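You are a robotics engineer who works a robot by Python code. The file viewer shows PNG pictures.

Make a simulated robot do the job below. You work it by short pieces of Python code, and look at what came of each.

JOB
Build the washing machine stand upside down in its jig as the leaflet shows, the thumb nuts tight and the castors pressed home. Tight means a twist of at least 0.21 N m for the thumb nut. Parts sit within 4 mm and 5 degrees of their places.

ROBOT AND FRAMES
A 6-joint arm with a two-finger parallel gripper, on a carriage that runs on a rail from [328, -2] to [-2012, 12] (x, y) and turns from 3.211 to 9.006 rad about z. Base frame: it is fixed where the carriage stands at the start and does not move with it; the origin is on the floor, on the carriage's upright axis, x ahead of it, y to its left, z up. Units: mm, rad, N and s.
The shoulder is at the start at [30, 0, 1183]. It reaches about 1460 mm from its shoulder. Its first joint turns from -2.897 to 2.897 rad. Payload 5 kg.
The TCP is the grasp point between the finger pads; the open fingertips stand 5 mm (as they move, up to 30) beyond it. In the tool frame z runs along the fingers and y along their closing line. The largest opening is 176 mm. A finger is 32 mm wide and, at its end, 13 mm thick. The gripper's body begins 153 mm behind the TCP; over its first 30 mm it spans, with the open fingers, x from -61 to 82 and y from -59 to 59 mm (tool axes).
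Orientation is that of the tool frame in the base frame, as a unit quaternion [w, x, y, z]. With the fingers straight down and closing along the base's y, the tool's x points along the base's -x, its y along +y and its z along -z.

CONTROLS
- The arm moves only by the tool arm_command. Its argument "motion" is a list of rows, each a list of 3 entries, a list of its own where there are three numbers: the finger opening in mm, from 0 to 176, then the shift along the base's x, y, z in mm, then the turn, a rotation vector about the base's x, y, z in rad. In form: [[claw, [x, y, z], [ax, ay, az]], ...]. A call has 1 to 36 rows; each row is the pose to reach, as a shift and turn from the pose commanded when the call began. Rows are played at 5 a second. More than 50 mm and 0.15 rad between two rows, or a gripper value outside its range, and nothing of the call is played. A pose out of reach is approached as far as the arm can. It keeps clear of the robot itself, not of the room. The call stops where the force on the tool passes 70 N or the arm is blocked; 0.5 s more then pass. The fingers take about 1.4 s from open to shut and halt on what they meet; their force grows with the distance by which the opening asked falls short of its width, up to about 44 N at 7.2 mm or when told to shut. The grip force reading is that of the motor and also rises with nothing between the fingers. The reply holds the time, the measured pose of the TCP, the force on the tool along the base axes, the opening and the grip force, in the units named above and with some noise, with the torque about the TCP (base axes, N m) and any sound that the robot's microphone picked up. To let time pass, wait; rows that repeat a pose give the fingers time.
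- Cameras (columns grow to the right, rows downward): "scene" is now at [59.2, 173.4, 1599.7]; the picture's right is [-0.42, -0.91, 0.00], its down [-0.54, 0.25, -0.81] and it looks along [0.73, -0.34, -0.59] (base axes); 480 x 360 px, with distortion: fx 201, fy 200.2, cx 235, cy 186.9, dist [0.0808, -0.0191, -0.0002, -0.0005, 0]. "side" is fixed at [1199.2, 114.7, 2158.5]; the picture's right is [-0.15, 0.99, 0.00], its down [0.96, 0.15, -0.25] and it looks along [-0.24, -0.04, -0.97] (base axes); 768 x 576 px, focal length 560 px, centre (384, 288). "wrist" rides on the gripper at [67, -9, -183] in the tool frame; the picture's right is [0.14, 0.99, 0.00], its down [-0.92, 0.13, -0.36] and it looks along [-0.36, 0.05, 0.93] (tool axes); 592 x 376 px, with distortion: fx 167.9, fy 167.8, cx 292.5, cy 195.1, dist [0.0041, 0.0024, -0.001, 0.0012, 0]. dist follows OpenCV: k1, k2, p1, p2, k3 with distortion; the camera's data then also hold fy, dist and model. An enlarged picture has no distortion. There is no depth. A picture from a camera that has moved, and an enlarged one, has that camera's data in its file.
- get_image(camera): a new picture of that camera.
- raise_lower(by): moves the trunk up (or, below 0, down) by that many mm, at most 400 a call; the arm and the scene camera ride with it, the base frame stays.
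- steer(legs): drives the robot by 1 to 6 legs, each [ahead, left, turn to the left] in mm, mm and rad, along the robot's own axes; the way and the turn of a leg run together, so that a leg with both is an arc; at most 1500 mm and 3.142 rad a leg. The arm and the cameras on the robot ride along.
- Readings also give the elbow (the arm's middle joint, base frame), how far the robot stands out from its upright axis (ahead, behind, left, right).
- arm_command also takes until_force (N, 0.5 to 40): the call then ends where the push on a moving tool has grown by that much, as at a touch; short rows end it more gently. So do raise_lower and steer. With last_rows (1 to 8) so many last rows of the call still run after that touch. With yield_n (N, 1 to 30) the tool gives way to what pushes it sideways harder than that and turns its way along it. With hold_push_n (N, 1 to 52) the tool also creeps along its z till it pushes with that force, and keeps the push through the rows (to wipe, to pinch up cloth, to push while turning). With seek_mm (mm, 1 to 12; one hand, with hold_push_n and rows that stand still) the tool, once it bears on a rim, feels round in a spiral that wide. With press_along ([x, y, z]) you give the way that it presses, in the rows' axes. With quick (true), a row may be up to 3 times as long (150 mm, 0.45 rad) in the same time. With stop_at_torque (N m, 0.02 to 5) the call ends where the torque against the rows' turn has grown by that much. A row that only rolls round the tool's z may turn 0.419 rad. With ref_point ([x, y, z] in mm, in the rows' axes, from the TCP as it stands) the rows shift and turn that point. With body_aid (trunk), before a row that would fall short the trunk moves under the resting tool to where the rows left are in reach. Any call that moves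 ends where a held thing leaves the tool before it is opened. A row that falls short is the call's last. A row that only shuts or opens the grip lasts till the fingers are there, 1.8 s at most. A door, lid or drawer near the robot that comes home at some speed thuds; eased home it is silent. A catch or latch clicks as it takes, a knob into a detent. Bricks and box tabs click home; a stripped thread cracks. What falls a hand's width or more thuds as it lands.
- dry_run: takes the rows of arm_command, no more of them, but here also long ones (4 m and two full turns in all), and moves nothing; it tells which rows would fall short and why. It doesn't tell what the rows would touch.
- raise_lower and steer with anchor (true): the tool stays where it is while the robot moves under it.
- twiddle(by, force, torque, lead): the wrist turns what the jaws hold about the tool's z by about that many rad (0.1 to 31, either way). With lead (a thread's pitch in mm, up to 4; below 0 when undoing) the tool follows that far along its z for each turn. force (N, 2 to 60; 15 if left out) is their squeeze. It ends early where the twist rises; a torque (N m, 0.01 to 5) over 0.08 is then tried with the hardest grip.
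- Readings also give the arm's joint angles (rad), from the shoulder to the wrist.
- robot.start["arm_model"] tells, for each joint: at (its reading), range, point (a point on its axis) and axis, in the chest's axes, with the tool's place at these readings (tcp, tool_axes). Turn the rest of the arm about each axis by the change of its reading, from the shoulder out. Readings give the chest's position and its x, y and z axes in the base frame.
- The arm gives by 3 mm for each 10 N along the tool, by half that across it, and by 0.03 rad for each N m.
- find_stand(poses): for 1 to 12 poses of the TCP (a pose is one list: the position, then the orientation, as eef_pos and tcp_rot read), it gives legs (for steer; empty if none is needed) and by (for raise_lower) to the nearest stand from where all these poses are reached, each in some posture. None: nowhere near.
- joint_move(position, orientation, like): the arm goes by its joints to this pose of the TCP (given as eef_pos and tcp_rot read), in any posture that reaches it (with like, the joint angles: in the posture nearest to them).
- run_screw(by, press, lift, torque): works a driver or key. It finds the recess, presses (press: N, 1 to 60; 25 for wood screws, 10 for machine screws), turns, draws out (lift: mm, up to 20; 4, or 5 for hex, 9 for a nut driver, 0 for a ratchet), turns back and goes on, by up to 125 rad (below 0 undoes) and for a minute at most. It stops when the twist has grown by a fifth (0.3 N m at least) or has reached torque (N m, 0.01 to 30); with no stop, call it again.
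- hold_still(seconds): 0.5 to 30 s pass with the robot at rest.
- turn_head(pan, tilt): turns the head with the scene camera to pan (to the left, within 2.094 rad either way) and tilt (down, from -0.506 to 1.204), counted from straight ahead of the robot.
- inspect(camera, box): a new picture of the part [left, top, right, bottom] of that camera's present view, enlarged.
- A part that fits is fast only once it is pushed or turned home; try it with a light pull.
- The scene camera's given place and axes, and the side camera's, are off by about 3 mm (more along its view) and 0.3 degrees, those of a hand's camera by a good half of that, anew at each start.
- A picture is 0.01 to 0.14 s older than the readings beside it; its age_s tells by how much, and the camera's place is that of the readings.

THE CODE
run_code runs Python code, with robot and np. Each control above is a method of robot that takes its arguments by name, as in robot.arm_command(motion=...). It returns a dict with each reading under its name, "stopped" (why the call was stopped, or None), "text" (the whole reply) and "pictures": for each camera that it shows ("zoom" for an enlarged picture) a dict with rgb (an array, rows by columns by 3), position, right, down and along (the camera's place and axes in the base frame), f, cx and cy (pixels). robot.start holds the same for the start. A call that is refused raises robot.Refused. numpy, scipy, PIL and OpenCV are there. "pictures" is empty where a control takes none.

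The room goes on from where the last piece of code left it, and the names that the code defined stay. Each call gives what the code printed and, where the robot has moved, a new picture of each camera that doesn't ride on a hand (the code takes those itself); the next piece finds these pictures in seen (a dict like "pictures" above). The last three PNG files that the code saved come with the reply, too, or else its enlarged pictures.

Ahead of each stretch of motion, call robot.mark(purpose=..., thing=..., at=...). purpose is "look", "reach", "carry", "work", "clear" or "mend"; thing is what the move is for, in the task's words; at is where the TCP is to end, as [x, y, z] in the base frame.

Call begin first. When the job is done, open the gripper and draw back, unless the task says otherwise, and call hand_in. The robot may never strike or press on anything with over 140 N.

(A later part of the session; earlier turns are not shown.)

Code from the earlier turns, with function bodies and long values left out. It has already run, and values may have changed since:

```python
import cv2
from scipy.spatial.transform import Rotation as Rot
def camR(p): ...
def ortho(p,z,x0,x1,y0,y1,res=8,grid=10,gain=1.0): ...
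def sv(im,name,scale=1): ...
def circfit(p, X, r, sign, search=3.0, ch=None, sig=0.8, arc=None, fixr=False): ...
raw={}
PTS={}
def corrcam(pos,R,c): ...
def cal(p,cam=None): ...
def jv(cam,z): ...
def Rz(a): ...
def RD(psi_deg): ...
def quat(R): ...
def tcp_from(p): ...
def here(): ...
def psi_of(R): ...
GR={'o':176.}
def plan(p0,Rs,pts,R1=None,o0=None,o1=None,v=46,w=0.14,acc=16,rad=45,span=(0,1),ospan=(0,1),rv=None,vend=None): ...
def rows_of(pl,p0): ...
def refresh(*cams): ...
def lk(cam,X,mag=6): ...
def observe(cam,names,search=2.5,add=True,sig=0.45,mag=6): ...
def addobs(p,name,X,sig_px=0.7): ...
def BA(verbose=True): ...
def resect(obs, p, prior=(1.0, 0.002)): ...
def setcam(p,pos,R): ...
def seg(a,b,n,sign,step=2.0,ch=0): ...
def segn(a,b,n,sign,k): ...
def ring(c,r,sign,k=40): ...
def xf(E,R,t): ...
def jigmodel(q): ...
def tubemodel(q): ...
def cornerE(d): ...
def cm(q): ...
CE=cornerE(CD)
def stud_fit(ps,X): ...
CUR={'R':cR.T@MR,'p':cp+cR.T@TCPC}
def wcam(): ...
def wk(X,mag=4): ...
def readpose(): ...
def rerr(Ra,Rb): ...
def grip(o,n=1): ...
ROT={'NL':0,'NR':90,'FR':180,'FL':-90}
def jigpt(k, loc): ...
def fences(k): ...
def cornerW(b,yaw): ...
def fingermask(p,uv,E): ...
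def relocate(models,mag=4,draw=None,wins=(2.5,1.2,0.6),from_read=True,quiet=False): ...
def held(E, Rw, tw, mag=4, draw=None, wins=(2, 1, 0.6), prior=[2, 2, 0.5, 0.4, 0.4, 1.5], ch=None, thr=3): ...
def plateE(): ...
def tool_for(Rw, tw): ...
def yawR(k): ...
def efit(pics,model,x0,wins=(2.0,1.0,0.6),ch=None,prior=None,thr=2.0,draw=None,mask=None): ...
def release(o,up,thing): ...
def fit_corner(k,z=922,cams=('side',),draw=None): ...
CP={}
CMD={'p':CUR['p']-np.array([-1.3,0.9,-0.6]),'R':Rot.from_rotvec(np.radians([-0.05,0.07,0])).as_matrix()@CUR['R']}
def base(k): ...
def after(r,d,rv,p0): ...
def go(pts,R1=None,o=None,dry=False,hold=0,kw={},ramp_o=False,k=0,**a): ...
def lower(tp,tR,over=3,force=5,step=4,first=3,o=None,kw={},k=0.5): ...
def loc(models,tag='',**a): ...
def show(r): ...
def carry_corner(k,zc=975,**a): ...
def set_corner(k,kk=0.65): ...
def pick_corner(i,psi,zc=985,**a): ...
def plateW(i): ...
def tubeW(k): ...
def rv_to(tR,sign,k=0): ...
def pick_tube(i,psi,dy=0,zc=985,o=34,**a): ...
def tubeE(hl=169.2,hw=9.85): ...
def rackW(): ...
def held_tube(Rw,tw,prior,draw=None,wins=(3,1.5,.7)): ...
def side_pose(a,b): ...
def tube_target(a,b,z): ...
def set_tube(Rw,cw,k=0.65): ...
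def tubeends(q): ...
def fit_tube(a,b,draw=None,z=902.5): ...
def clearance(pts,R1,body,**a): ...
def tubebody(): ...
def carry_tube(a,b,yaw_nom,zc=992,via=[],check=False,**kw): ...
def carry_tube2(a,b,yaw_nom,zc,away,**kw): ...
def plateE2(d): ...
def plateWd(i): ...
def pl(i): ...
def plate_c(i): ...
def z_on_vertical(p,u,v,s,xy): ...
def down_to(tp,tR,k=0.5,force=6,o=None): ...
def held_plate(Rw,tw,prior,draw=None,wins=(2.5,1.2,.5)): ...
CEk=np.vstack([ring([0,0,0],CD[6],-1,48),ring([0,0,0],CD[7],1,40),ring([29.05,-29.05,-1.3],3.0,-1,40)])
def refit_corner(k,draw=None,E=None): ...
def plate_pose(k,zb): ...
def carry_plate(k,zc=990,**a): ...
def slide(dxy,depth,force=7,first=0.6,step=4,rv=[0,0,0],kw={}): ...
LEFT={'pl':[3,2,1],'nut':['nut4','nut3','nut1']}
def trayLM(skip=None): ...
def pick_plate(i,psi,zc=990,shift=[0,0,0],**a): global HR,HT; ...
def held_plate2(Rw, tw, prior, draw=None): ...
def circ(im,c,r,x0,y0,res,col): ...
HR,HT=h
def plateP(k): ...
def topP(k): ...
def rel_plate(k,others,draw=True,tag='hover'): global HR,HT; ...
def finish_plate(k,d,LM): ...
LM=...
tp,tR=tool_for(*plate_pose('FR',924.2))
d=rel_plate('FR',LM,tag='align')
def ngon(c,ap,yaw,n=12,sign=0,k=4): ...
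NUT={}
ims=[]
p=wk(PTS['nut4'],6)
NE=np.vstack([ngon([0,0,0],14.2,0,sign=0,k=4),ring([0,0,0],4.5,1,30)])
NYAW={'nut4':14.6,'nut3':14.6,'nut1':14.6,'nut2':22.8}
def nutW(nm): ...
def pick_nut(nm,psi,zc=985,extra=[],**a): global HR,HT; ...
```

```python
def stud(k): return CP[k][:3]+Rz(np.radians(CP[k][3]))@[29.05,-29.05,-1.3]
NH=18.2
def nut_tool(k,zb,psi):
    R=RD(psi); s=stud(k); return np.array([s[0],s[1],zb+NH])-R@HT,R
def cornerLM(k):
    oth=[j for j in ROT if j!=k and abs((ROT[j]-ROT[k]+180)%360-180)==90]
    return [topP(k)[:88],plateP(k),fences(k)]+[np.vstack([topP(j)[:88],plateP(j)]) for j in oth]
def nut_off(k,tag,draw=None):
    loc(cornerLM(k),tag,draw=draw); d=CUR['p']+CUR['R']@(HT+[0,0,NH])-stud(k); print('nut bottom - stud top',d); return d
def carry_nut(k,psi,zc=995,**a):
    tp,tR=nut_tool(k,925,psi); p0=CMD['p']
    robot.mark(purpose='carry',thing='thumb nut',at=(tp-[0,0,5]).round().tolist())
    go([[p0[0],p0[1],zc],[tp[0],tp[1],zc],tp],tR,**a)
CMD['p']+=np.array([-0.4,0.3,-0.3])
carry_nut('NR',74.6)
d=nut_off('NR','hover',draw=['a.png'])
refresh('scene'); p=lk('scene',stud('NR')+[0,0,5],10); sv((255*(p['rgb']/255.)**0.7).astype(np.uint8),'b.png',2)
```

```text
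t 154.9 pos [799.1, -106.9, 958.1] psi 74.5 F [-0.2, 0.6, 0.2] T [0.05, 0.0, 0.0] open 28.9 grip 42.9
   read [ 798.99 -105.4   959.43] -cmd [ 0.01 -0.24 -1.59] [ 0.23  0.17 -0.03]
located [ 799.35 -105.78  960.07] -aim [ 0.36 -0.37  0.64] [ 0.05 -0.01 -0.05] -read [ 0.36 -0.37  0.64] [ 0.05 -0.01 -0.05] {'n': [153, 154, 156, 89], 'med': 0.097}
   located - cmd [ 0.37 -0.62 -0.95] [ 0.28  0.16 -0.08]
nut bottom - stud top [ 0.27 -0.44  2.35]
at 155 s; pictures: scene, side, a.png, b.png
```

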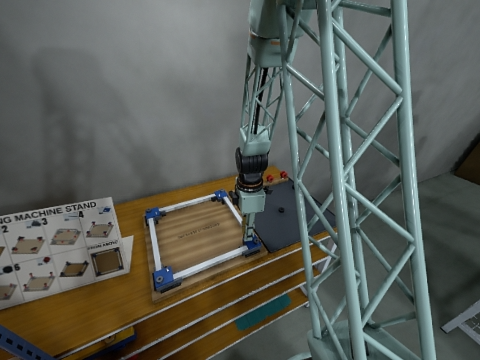

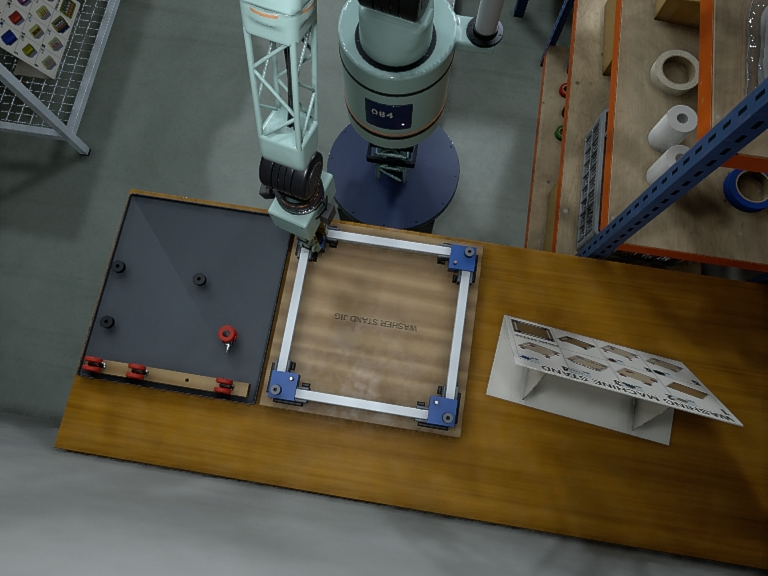

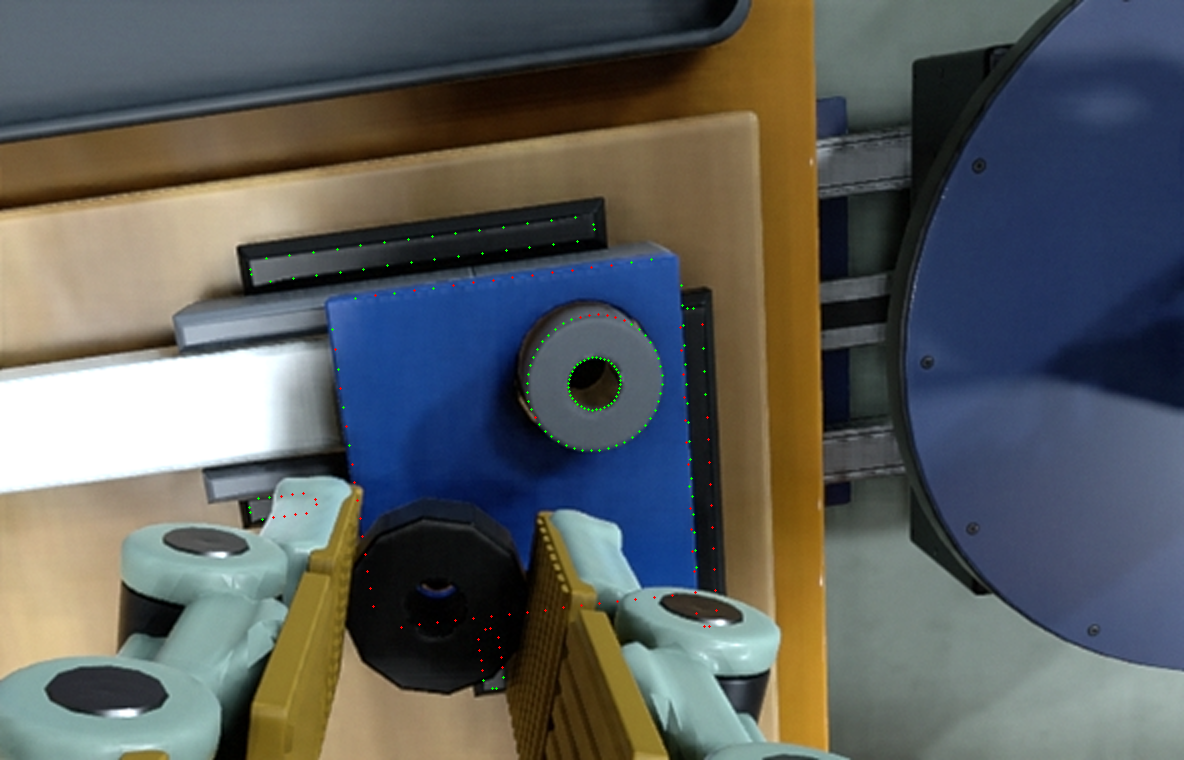

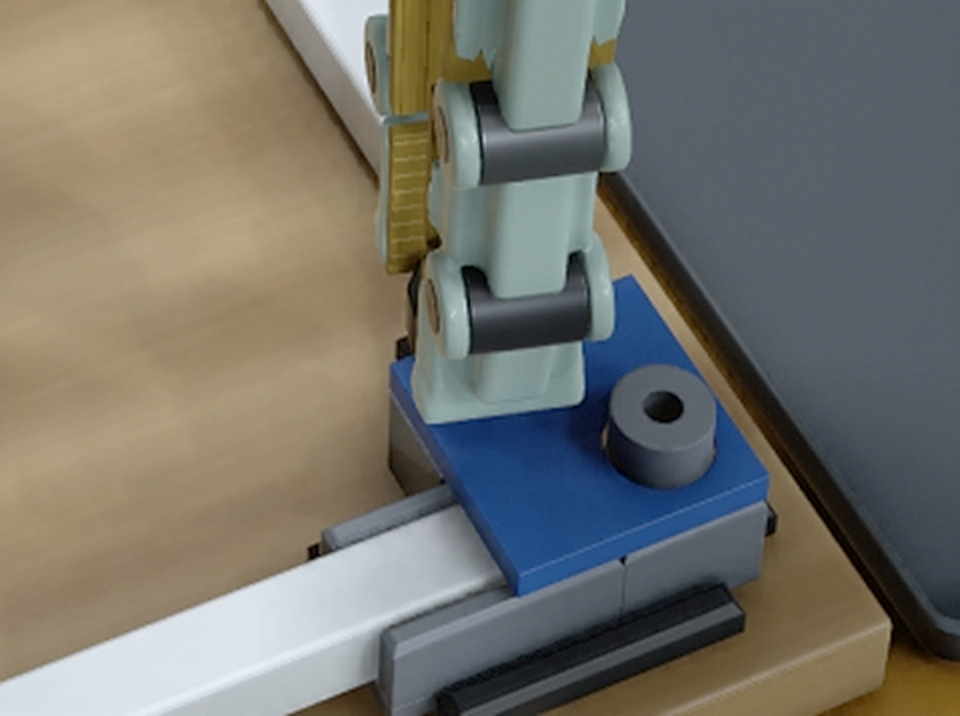

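```python
r=slide([-d[0],-d[1]],12,force=5,first=0.8,step=2.5,rv=np.radians([-0.2,-0.1,0]))
d=nut_off('NR','down')
if r['stopped']: CMD['p'][2]=CUR['p'][2]
p=wk(stud('NR')+[0,0,15],6); sv((255*(p['rgb']/255.)**0.5).astype(np.uint8),'a.png',2)
```

```text
t 156.6 pos [798.1, -105.4, 951.9] psi 74.5 F [-0.5, 0.4, -0.6] T [0.0, -0.09, 0.0] open 28.9 grip 42.2
   | stopped in row 6: the force on the tool changed by as much as was asked; the commanded pose now lies on the row's line, as far along as the tool got
   read [ 798.25 -105.07  952.82] -cmd [-0.46 -0.35  3.81] [ 0.3  -0.11 -0.06]
   went down 7.242735015640164
located [ 798.59 -104.59  951.49] -aim [ 0.34  0.47 -1.33] [ 0.19 -0.   -0.04] -read [ 0.34  0.47 -1.33] [ 0.19 -0.   -0.04] {'n': [151, 149, 154, 89], 'med': 0.193}
   located - cmd [-0.12  0.12 -1.33] [ 0.49 -0.11 -0.1 ]
nut bottom - stud top [-0.26  0.74 -6.22]
at 157 s; pictures: scene, side, a.png
```

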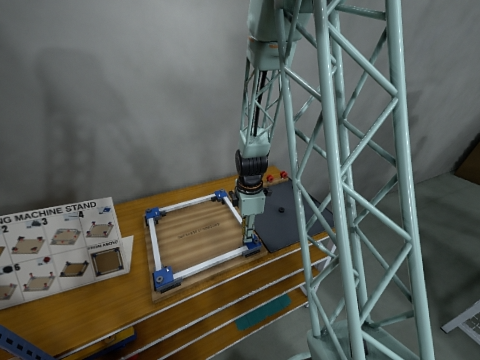

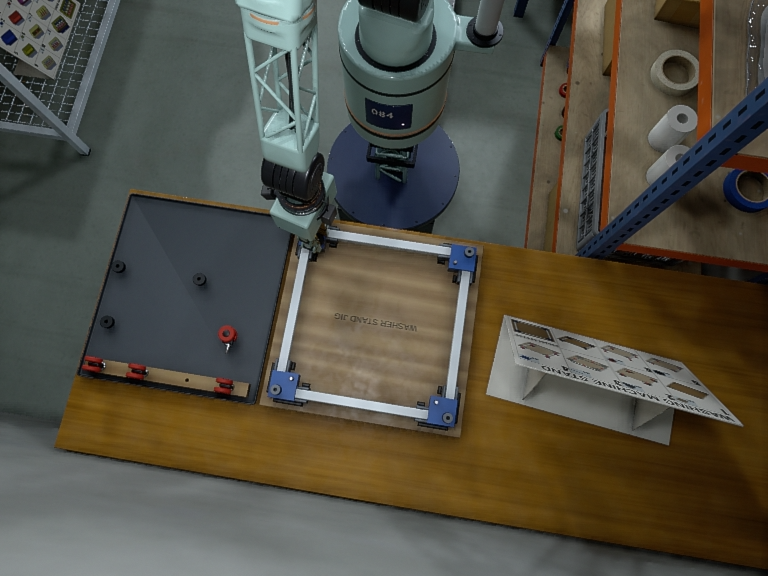

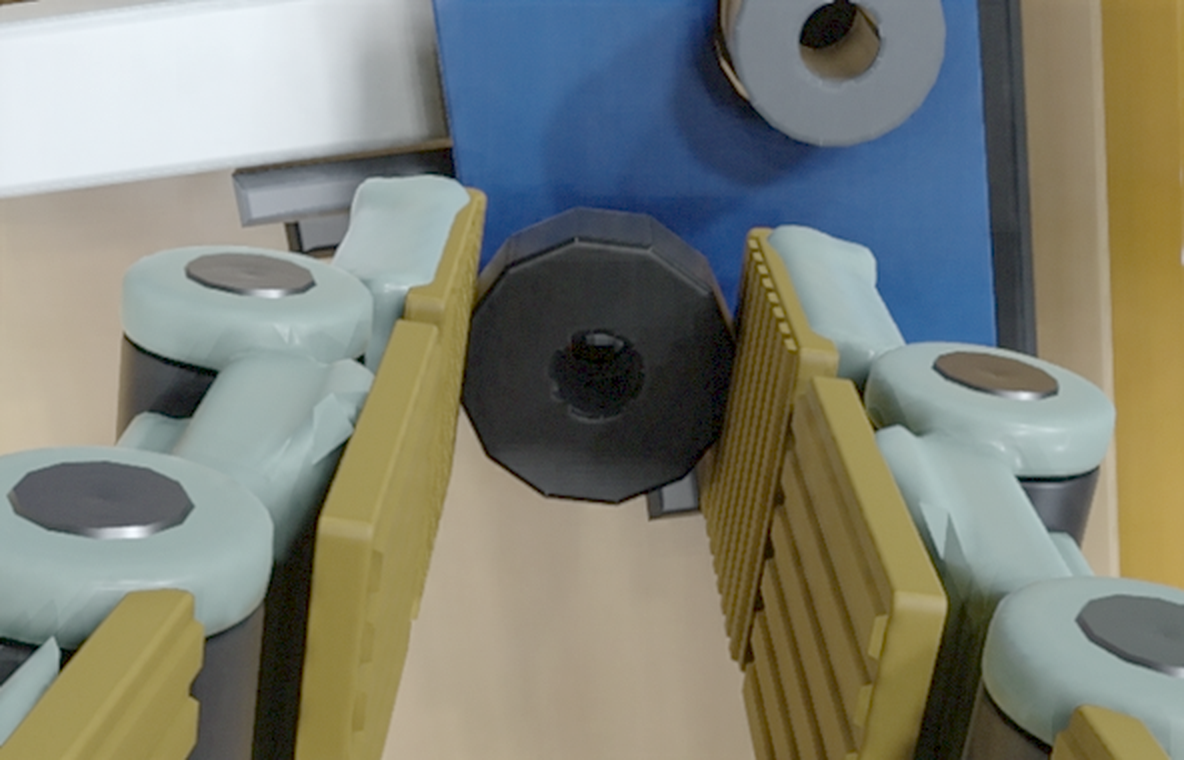

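```python
robot.mark(purpose='work',thing='thumb nut',at=(CUR['p']-[0,0,3]).round().tolist())
r=robot.twiddle(by=11,force=15,torque=0.3,lead=1.25); show(r); print(r['joint angles'])
CUR['p'],CUR['R']=readpose(); CMD.update(p=CUR['p'].copy(),R=CUR['R'].copy()); GR['o']=r['opening']
loc(cornerLM('NR'),'tw')
def nut_height(k,draw=None,z0=None):
    s=stud(k); refresh('side','scene'); ps=[wk(s+[0,0,10],6)]; best=None
    z0=z0 or 931
    for y0 in range(0,30,5):
        for z in (z0-2,z0,z0+2):
            x,info=efit(ps,lambda q:xf(NE,Rz(np.radians(q[3])),q[:3]),[s[0],s[1],z,y0],wins=(.8,.4),prior=[.03,.03,5,10],thr=1.5,mask=fingermask)
            sc=info['med']/max(info['n'][0],1)
            if best is None or sc<best[0]: best=(sc,x,info)
    x,info=efit(ps,lambda q:xf(NE,Rz(np.radians(q[3])),q[:3]),best[1],wins=(.5,.4),prior=[.03,.03,5,10],thr=1.5,mask=fingermask,draw=draw)
    print('nut top',x,info); return x
x=nut_height('NR',draw=['a.png'])
p=lk('scene',stud('NR')+[0,0,5],10); sv((255*(p['rgb']/255.)**0.7).astype(np.uint8),'b.png',2)
```

```text
t 192.8 pos [798.2, -105.8, 951.5] psi -16.4 F [0.0, -0.8, 0.3] T [-0.01, -0.01, -0.01] open 42.8 grip 0.1
   | mean force: [0.1, 0.35, -0.11]
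   | fingers rolled: 10.996
   | strokes: 5
[0.195, 0.51, 0.0, 2.375, -0.033, 0.257, 0.119]
located [ 798.6  -104.87  951.77] -aim [-0.04 -1.47  0.  ] [-0.05  0.02  0.01] -read [-0.04 -1.47  0.  ] [-0.05  0.02  0.01] {'n': [139, 136, 138], 'med': 0.132}
   located - cmd [-0.04 -1.47  0.  ] [-0.05  0.02  0.01]
nut top [ 799.07 -105.35  933.07   19.16] {'n': [54], 'med': 0.073}
at 193 s; pictures: scene, side, a.png, b.png
```

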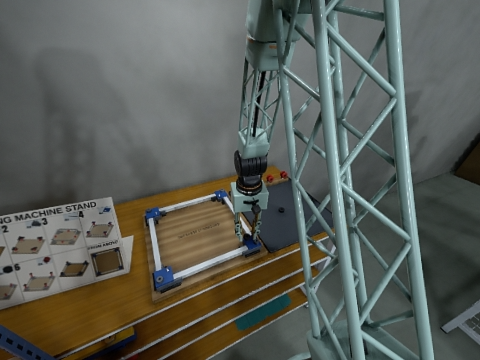

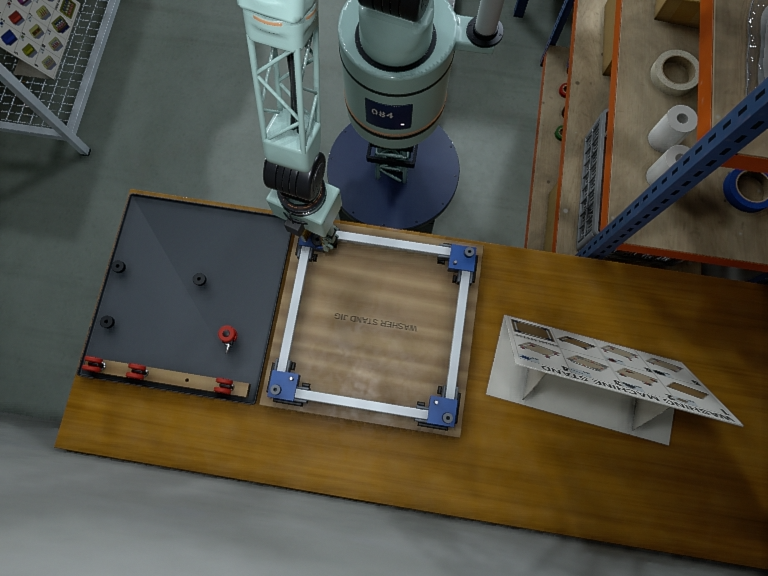

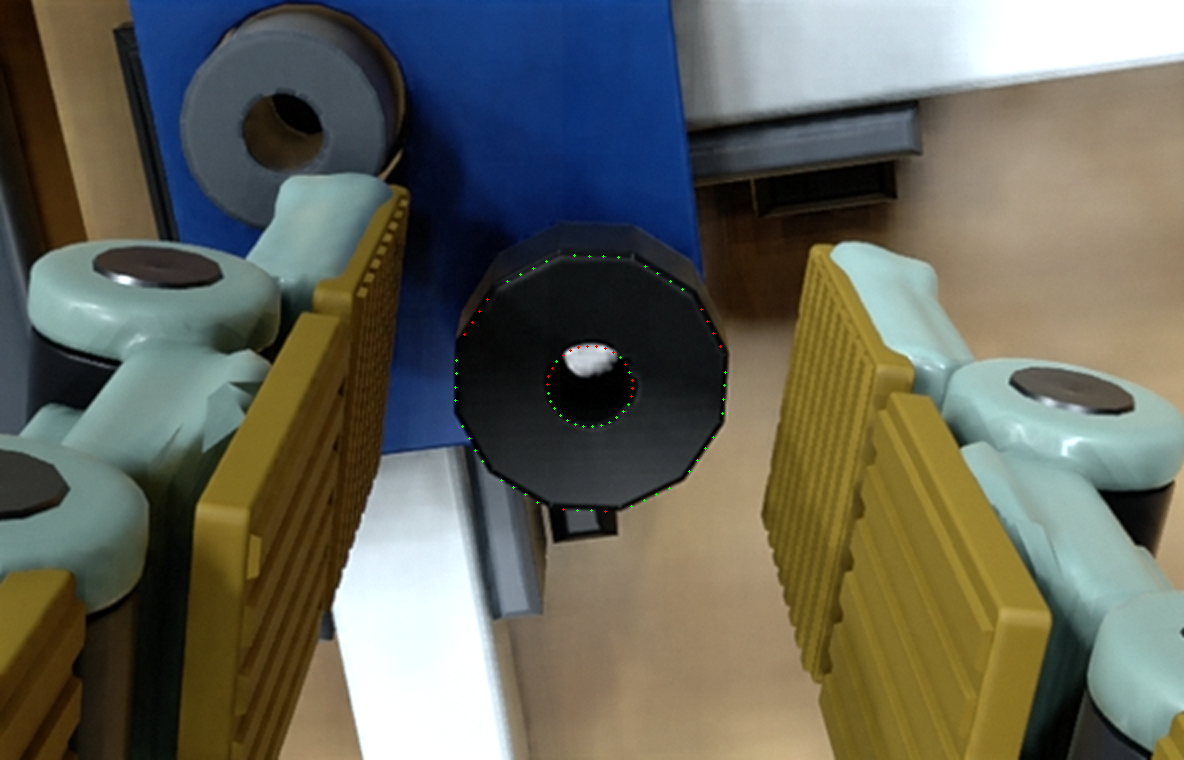

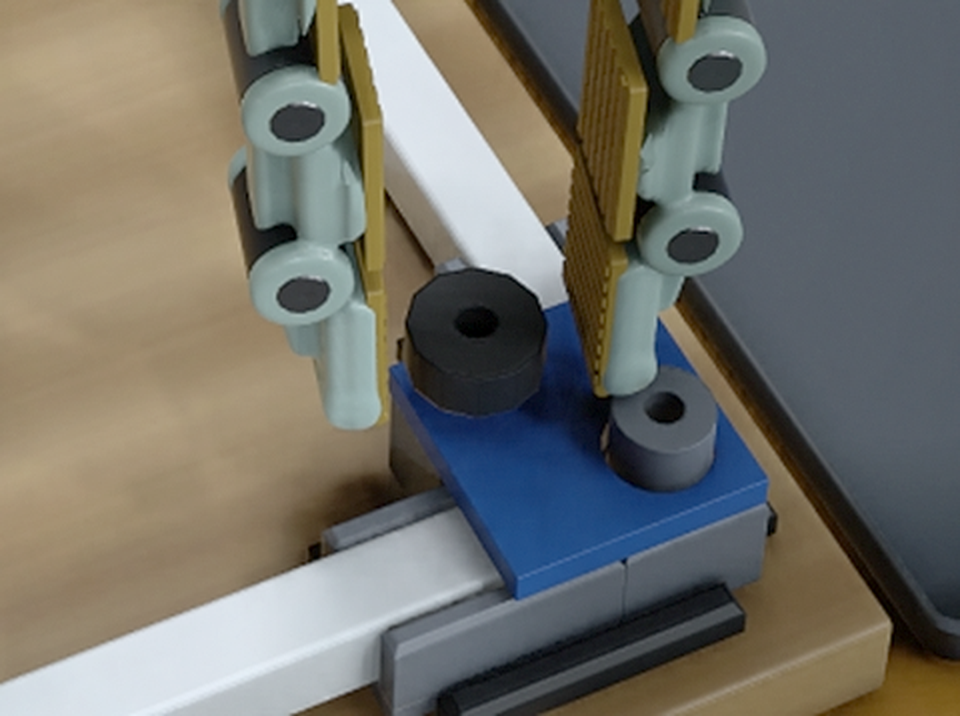

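```python
def scene_fix(k):
    # small turn of the scene camera so that the boss and plate fall on their map places
    p=lk('scene',stud(k)+[0,0,0],8); E=topP(k)[:88]
    x,info=efit([p],lambda q:xf(E,np.eye(3),q[0]*p['right']+q[1]*p['down']),[0,0],wins=(1.5,.8,.5),thr=2,mask=fingermask)
    return setcam(p,p['position']-x[0]*p['right']-x[1]*p['down'],camR(p)),x,info
def nut_height(k,draw=None,z0=931,scene=True):
    s=stud(k); refresh('side','scene'); ps=[wk(s+[0,0,10],6)]
    if scene:
        q,sx,si=scene_fix(k); ps.append(q); print('scene shift',sx,si)
    best=None
    for y0 in range(0,30,6):
        for z in (z0-2,z0-.7,z0+.7,z0+2):
            x,info=efit(ps,lambda q:xf(NE,Rz(np.radians(q[3])),q[:3]),[s[0],s[1],z,y0],wins=(.9,.5),prior=[.2,.2,5,10],thr=1.5,mask=fingermask)
            sc=info['med']/max(sum(info['n']),1)
            if best is None or sc<best[0]: best=(sc,x,info)
    x,info=efit(ps,lambda q:xf(NE,Rz(np.radians(q[3])),q[:3]),best[1],wins=(.5,.4),prior=[.5,.5,5,10],thr=1.5,mask=fingermask,draw=draw)
    print('nut top',x,'stud',s,info); return x
x=nut_height('NR',draw=['a.png','b.png'],z0=932)
print(r['text'])
```

```text
scene shift [0.38 0.23] {'n': [61], 'med': 0.099}
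nut top [ 799.22 -105.27  932.65   19.33] stud [ 799.07 -105.36  921.7 ] {'n': [52, 56], 'med': 0.096}
clock: 192.8
eef_pos: [798.2, -105.8, 951.5]
tcp_rot: [0.0, 0.143, 0.99, -0.004]
contact_force: [0.0, -0.8, 0.3]
mean force: [0.1, 0.35, -0.11]
wrist_torque: [-0.01, -0.01, -0.01]
opening: 42.8
grip_force: 0.1
joint angles: [0.195, 0.51, 0.0, 2.375, -0.033, 0.257, 0.119]
elbow: [639.7, -69.0, 1732.2]
trunk travel left (down, up): [-150.0, 200.0]
robot x, y, heading: [257.3, 1.8, -0.001]
stands out: [602.0, 2502.0, 360.0, 247.0]
chest position: [259.3, -1.6, 1183.4]
chest axes: [[1.0, -0.0016, 0.0], [0.0016, 1.0, 0.0], [0.0, 0.0, 1.0]]
head pan, tilt: [-0.433, 0.635]
fingers rolled: 10.996
strokes: 5
at 193 s; pictures: a.png, b.png
```

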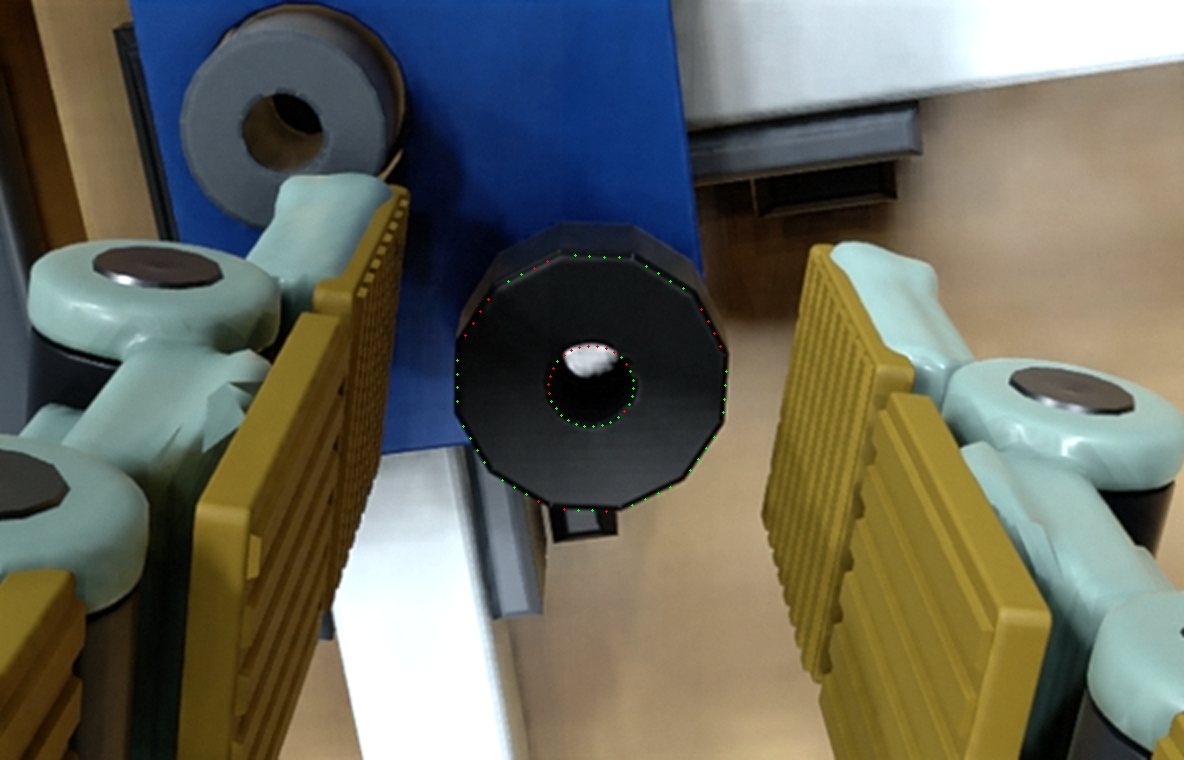

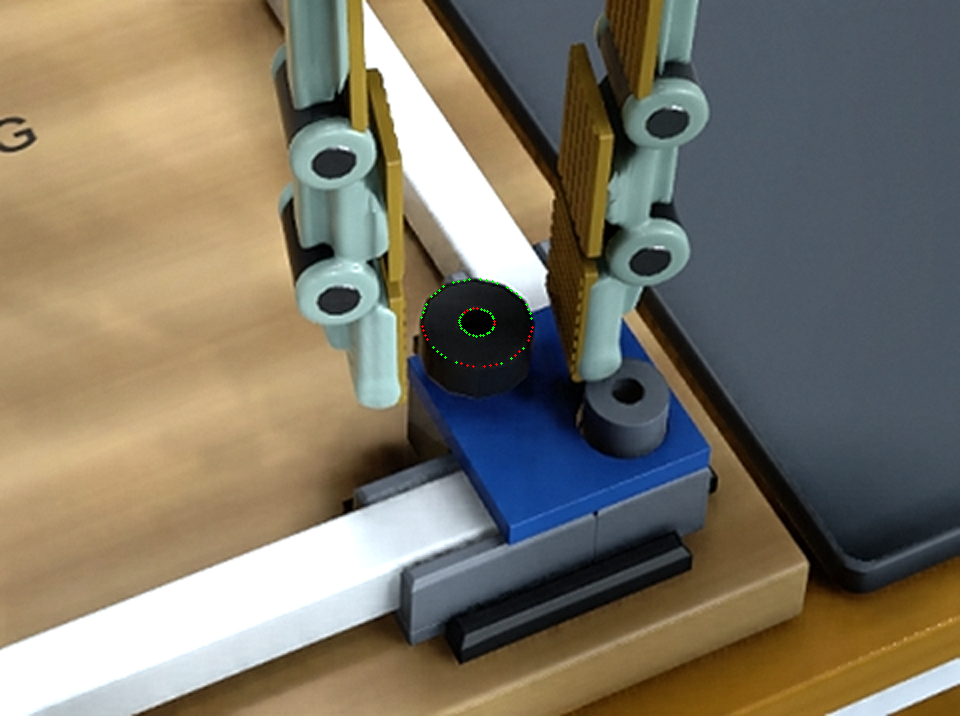

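```python
def tw(k,by,lead,torque=0.3,force=15):
    r=robot.twiddle(by=by,force=force,torque=torque,lead=lead); show(r); print(r['joint angles'])
    CUR['p'],CUR['R']=readpose(); GR['o']=r['opening']; CMD.update(p=CUR['p'].copy(),R=CUR['R'].copy())
    loc(cornerLM(k),'tw'); CMD.update(p=CUR['p'].copy(),R=RD(psi_of(CUR['R'])))
    return r
r=tw('NR',25,0.5)
x=nut_height('NR',draw=['a.png','b.png'],z0=929.5)
```

```text
t 252.7 pos [797.2, -105.8, 949.6] psi -154.5 F [-0.6, -0.2, 0.7] T [-0.03, 0.04, -0.01] open 42.0 grip 0.0
   | mean force: [-0.09, 0.15, -0.1]
   | fingers rolled: 14.853
   | strokes: 7
   | stopped: the twist at the wrist rose to the torque asked for
[0.194, 0.513, 0.0, 2.374, -0.04, 0.257, 2.539]
located [ 799.85 -105.42  951.78] -aim [0.26 0.61 1.6 ] [-0.02  0.02 -0.01] -read [0.26 0.61 1.6 ] [-0.02  0.02 -0.01] {'n': [109, 109, 113], 'med': 0.193}
   located - cmd [0.26 0.61 1.6 ] [-0.02  0.02 -0.01]
scene shift [-0.58  1.21] {'n': [78], 'med': 0.103}
nut top [ 799.12 -105.51  928.87   20.78] stud [ 799.07 -105.36  921.7 ] {'n': [60, 10], 'med': 0.143}
at 253 s; pictures: scene, side, a.png, b.png
```

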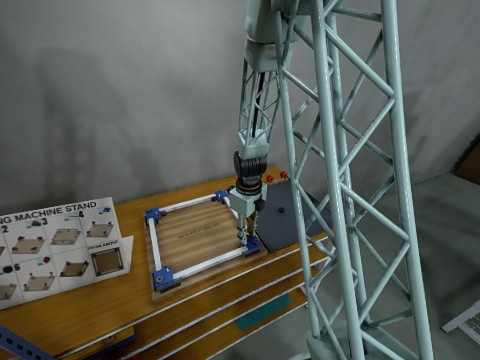

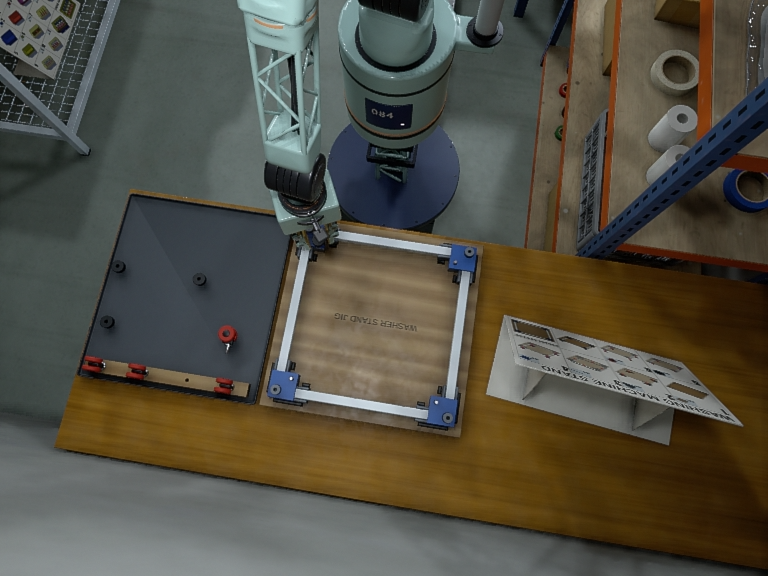

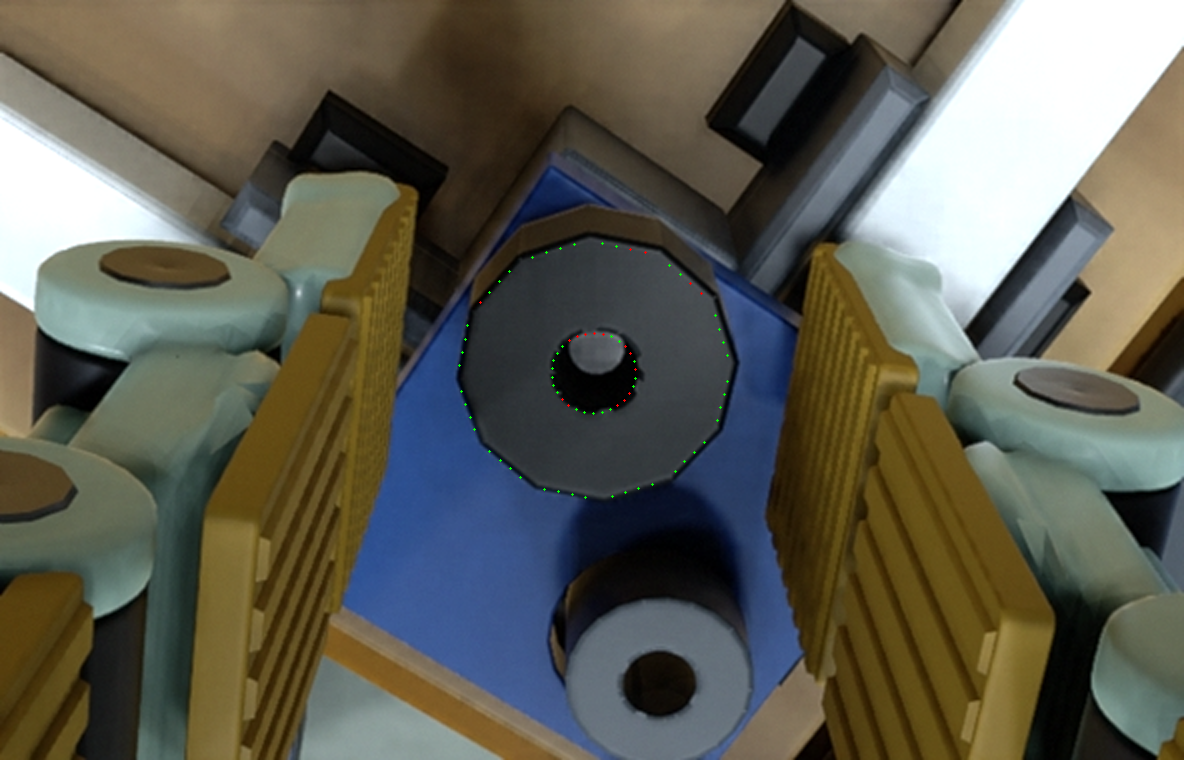

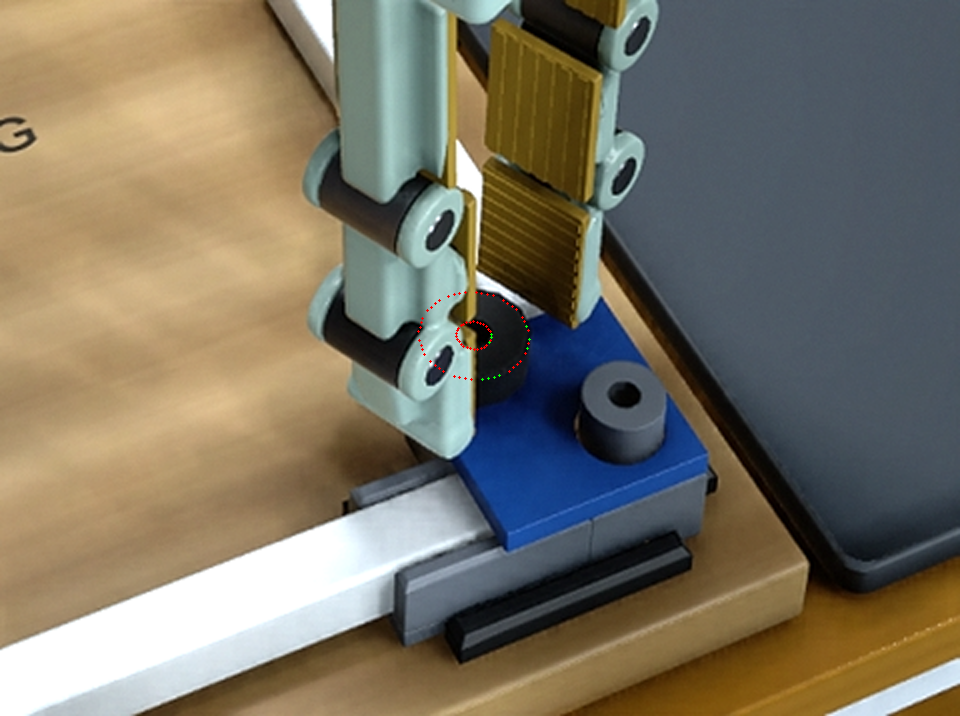

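```python
y0=x[3]; psi=psi_of(CUR['R']); dpsi=((y0-90-psi)+15)%30-15; print('turn to flats',dpsi)
robot.mark(purpose='work',thing='thumb nut',at=[round(x[0]),round(x[1]),948])
d=np.array([x[0]-CUR['p'][0],x[1]-CUR['p'][1],947.5-CUR['p'][2]]); a=np.radians(dpsi)
rows=[[36,(d*.5).tolist(),[0,0,a*.5]],[36,d.tolist(),[0,0,a]],[20,d.tolist(),[0,0,a]]]
r=robot.arm_command(motion=rows); show(r); GR['o']=20; after(r,d,np.array([0,0,a]),None)
rows=[[20,[0,0,0],[0,0,-0.005*(i+1)]] for i in range(20)]
psi0=psi_of(CUR['R'])
r=robot.arm_command(motion=rows,stop_at_torque=0.25); show(r)
CUR['p'],CUR['R']=readpose(); print('turned deg',psi_of(CUR['R'])-psi0); CMD['R']=RD(psi_of(CUR['R']))
loc(cornerLM('NR'),'chk')
x2=nut_height('NR',draw=['a.png'],z0=929,scene=False)
```

```text
turn to flats -4.769890694753542
t 254.0 pos [797.6, -105.9, 945.2] psi -159.3 F [0.8, 0.4, 1.5] T [-0.01, 0.01, 0.02] open 29.1 grip 33.8
   read [ 798.22 -106.1   945.46] -cmd [-0.89 -0.58 -2.04] [-0.57  0.27 -0.  ]
t 255.8 pos [797.6, -105.9, 945.2] psi -160.0 F [-0.6, -0.5, 0.5] T [-0.01, -0.01, -0.06] open 29.1 grip 43.2
   | stopped in row 5: the torque grew by the amount asked; the commanded pose is now the measured one
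turned deg -0.6533270356919161
located [ 799.34 -105.71  946.26] -aim [ 0.86 -0.53 -0.2 ] [0.   0.   0.02] -read [ 0.86 -0.53 -0.2 ] [0.   0.   0.02] {'n': [78, 77, 79], 'med': 0.099}
   located - cmd [ 0.22 -0.2  -1.24] [-0.43  0.3   0.02]
nut top [ 799.39 -105.33  930.05   21.27] stud [ 799.07 -105.36  921.7 ] {'n': [54], 'med': 0.107}
at 256 s; pictures: scene, side, a.png
```

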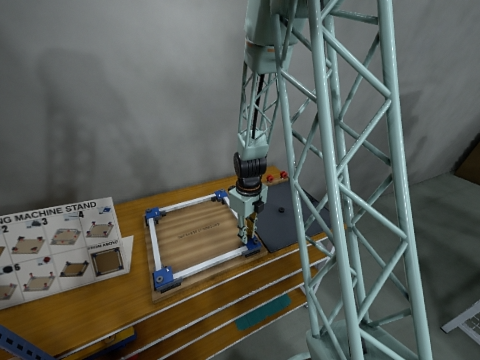

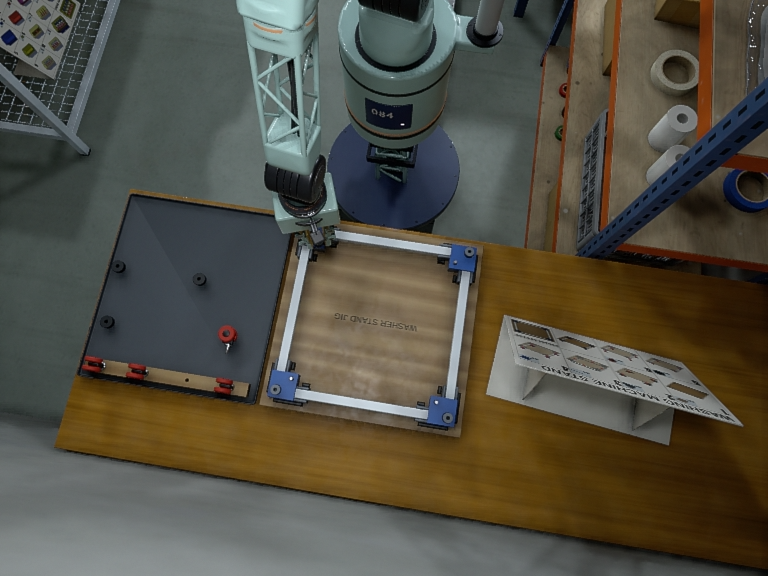

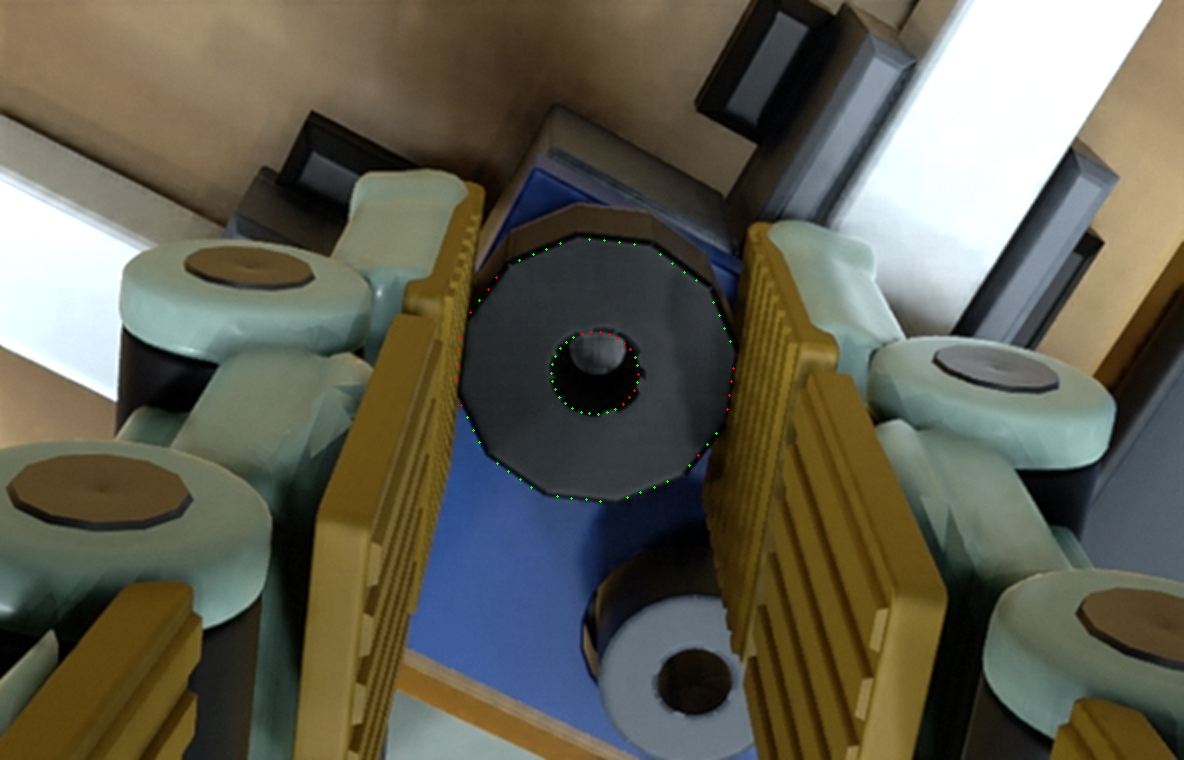

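```python
CMD['p']=CUR['p'].copy(); CMD['R']=RD(psi_of(CUR['R']))@np.eye(3)
CMD['R']=Rot.from_rotvec(np.radians([-0.3,0.2,0])).as_matrix()@CMD['R']
def pick_nut(nm,psi,zc=990,extra=[],**a):
    global HR,HT
    c=PTS[nm]; p0=CMD['p']; psi=NYAW[nm]+30*round((psi-NYAW[nm])/30); R=RD(psi)
    robot.mark(purpose='reach',thing='thumb nut',at=[round(c[0]),round(c[1]),895])
    go([[p0[0],p0[1],zc],[c[0],c[1],zc-15],[c[0],c[1],905]],R,o=42,**a)
    loc(trayLM()+extra,'hover')
    down_to([c[0],c[1],895.4],R,k=0.7)
    r=grip(20); assert 27<r['opening']<31.5
    LEFT['nut'].remove(nm)
    loc(trayLM()+extra+[nutW(nm)[48:]],'pick')
    HR,HT=held(NE,Rz(np.radians(NYAW[nm])),PTS[nm].copy(),prior=[2,2,.05,.02,.02,5],mag=6,draw=['a.png'],thr=2,wins=(1.5,.8,.5))
release(42,45,'thumb nut')
pick_nut('nut3',-75,extra=[topP('NR')[:88],topP('FR')],span=(.12,.9))
refresh()
CEb=CEk[:88]
def refit_all(k,draw=None):
    # boss plus the channel walls that stand out from under the plate
    E=np.vstack([CEk[:88],CE[60:][(np.abs(CE[60:,0])>45)|(np.abs(CE[60:,1])>45)]]); return refit_corner(k,draw,E)
refit_all('NR',draw=['b.png']); refit_corner('FR'); refit_corner('NL'); refit_corner('FL')
carry_nut('FR',-15,span=(.15,.85))
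d=nut_off('FR','hover')
```

```text
t 256.4 pos [797.6, -105.9, 945.2] psi -160.0 F [0.3, 0.0, 0.1] T [0.0, 0.02, -0.01] open 41.8 grip 0.1
   | mean force: [-0.09, -0.03, 0.07]
t 259.7 pos [916.8, -377.0, 902.9] psi -75.3 F [0.6, -1.2, 0.3] T [0.05, 0.02, -0.02] open 42.0 grip 0.0
   read [ 918.61 -376.96  904.  ] -cmd [-1.86 -0.34 -1.  ] [-0.25 -0.03  0.13]
located [ 918.85 -376.89  904.05] -aim [0.24 0.06 0.05] [ 0.01 -0.04  0.01] -read [0.24 0.06 0.05] [ 0.01 -0.04  0.01] {'n': [72, 60, 16], 'med': 0.136}
   located - cmd [-1.62 -0.27 -0.95] [-0.24 -0.08  0.14]
t 260.5 pos [919.1, -376.2, 894.1] psi -75.3 F [0.5, 0.4, 0.0] T [-0.01, 0.0, -0.02] open 42.0 grip 0.0
   read [ 920.86 -375.72  895.1 ] -cmd [-0.75  0.71 -0.97] [-0.39 -0.18  0.12]
t 261.6 pos [919.0, -376.5, 894.1] psi -75.2 F [-0.2, -0.6, -0.5] T [0.0, -0.04, -0.03] open 28.8 grip 42.6
   | mean force: [0.15, 0.27, 0.2]
located [ 920.51 -375.93  895.31] -aim [-0.35 -0.2   0.21] [-0.04  0.03 -0.05] -read [-0.35 -0.2   0.21] [-0.04  0.03 -0.05] {'n': [39, 16, 30], 'med': 0.149}
   located - cmd [-1.1   0.5  -0.76] [-0.43 -0.15  0.07]
held: change [ 0.1  -0.29  0.   -0.   -0.    0.4 ] {'n': [55], 'med': 0.119} world [ 920.57 -376.91  876.26] yaw 15.00 tool [-0.87 -0.2  19.06]
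NR [ 768.74 -132.98  923.     88.76] moved [-1.04  1.19 -0.   -0.77] off [-0.65  0.61] {'n': [135], 'med': 0.08}
FR [1149.99 -135.92  923.    179.52] moved [-0.02 -0.05  0.   -0.  ] off [0.61 0.31] {'n': [120], 'med': 0.054}
NL [771.77 247.04 923.    -0.2 ] moved [0.05 0.   0.   0.04] off [-0.26  0.63] {'n': [128], 'med': 0.052}
FL [1152.69  244.21  923.    -90.54] moved [ 0.01 -0.01 -0.   -0.03] off [0.67 0.44] {'n': [125], 'med': 0.097}
t 264.9 pos [1118.5, -105.1, 963.2] psi -14.9 F [0.0, 0.7, -0.2] T [0.01, -0.06, -0.02] open 28.8 grip 42.7
   read [1119.58 -104.11  963.84] -cmd [-0.82  2.09  1.58] [ 0.1  -0.49 -0.04]
located [1119.17 -104.84  962.84] -aim [-0.41 -0.73 -0.99] [-0.13 -0.02 -0.03] -read [-0.41 -0.73 -0.99] [-0.13 -0.02 -0.03] {'n': [51, 56, 56, 122], 'med': 0.128}
   located - cmd [-1.23  1.36  0.59] [-0.02 -0.51 -0.07]
nut bottom - stud top [-0.89  1.35  3.9 ]
at 265 s; pictures: scene, side, a.png, b.png
```

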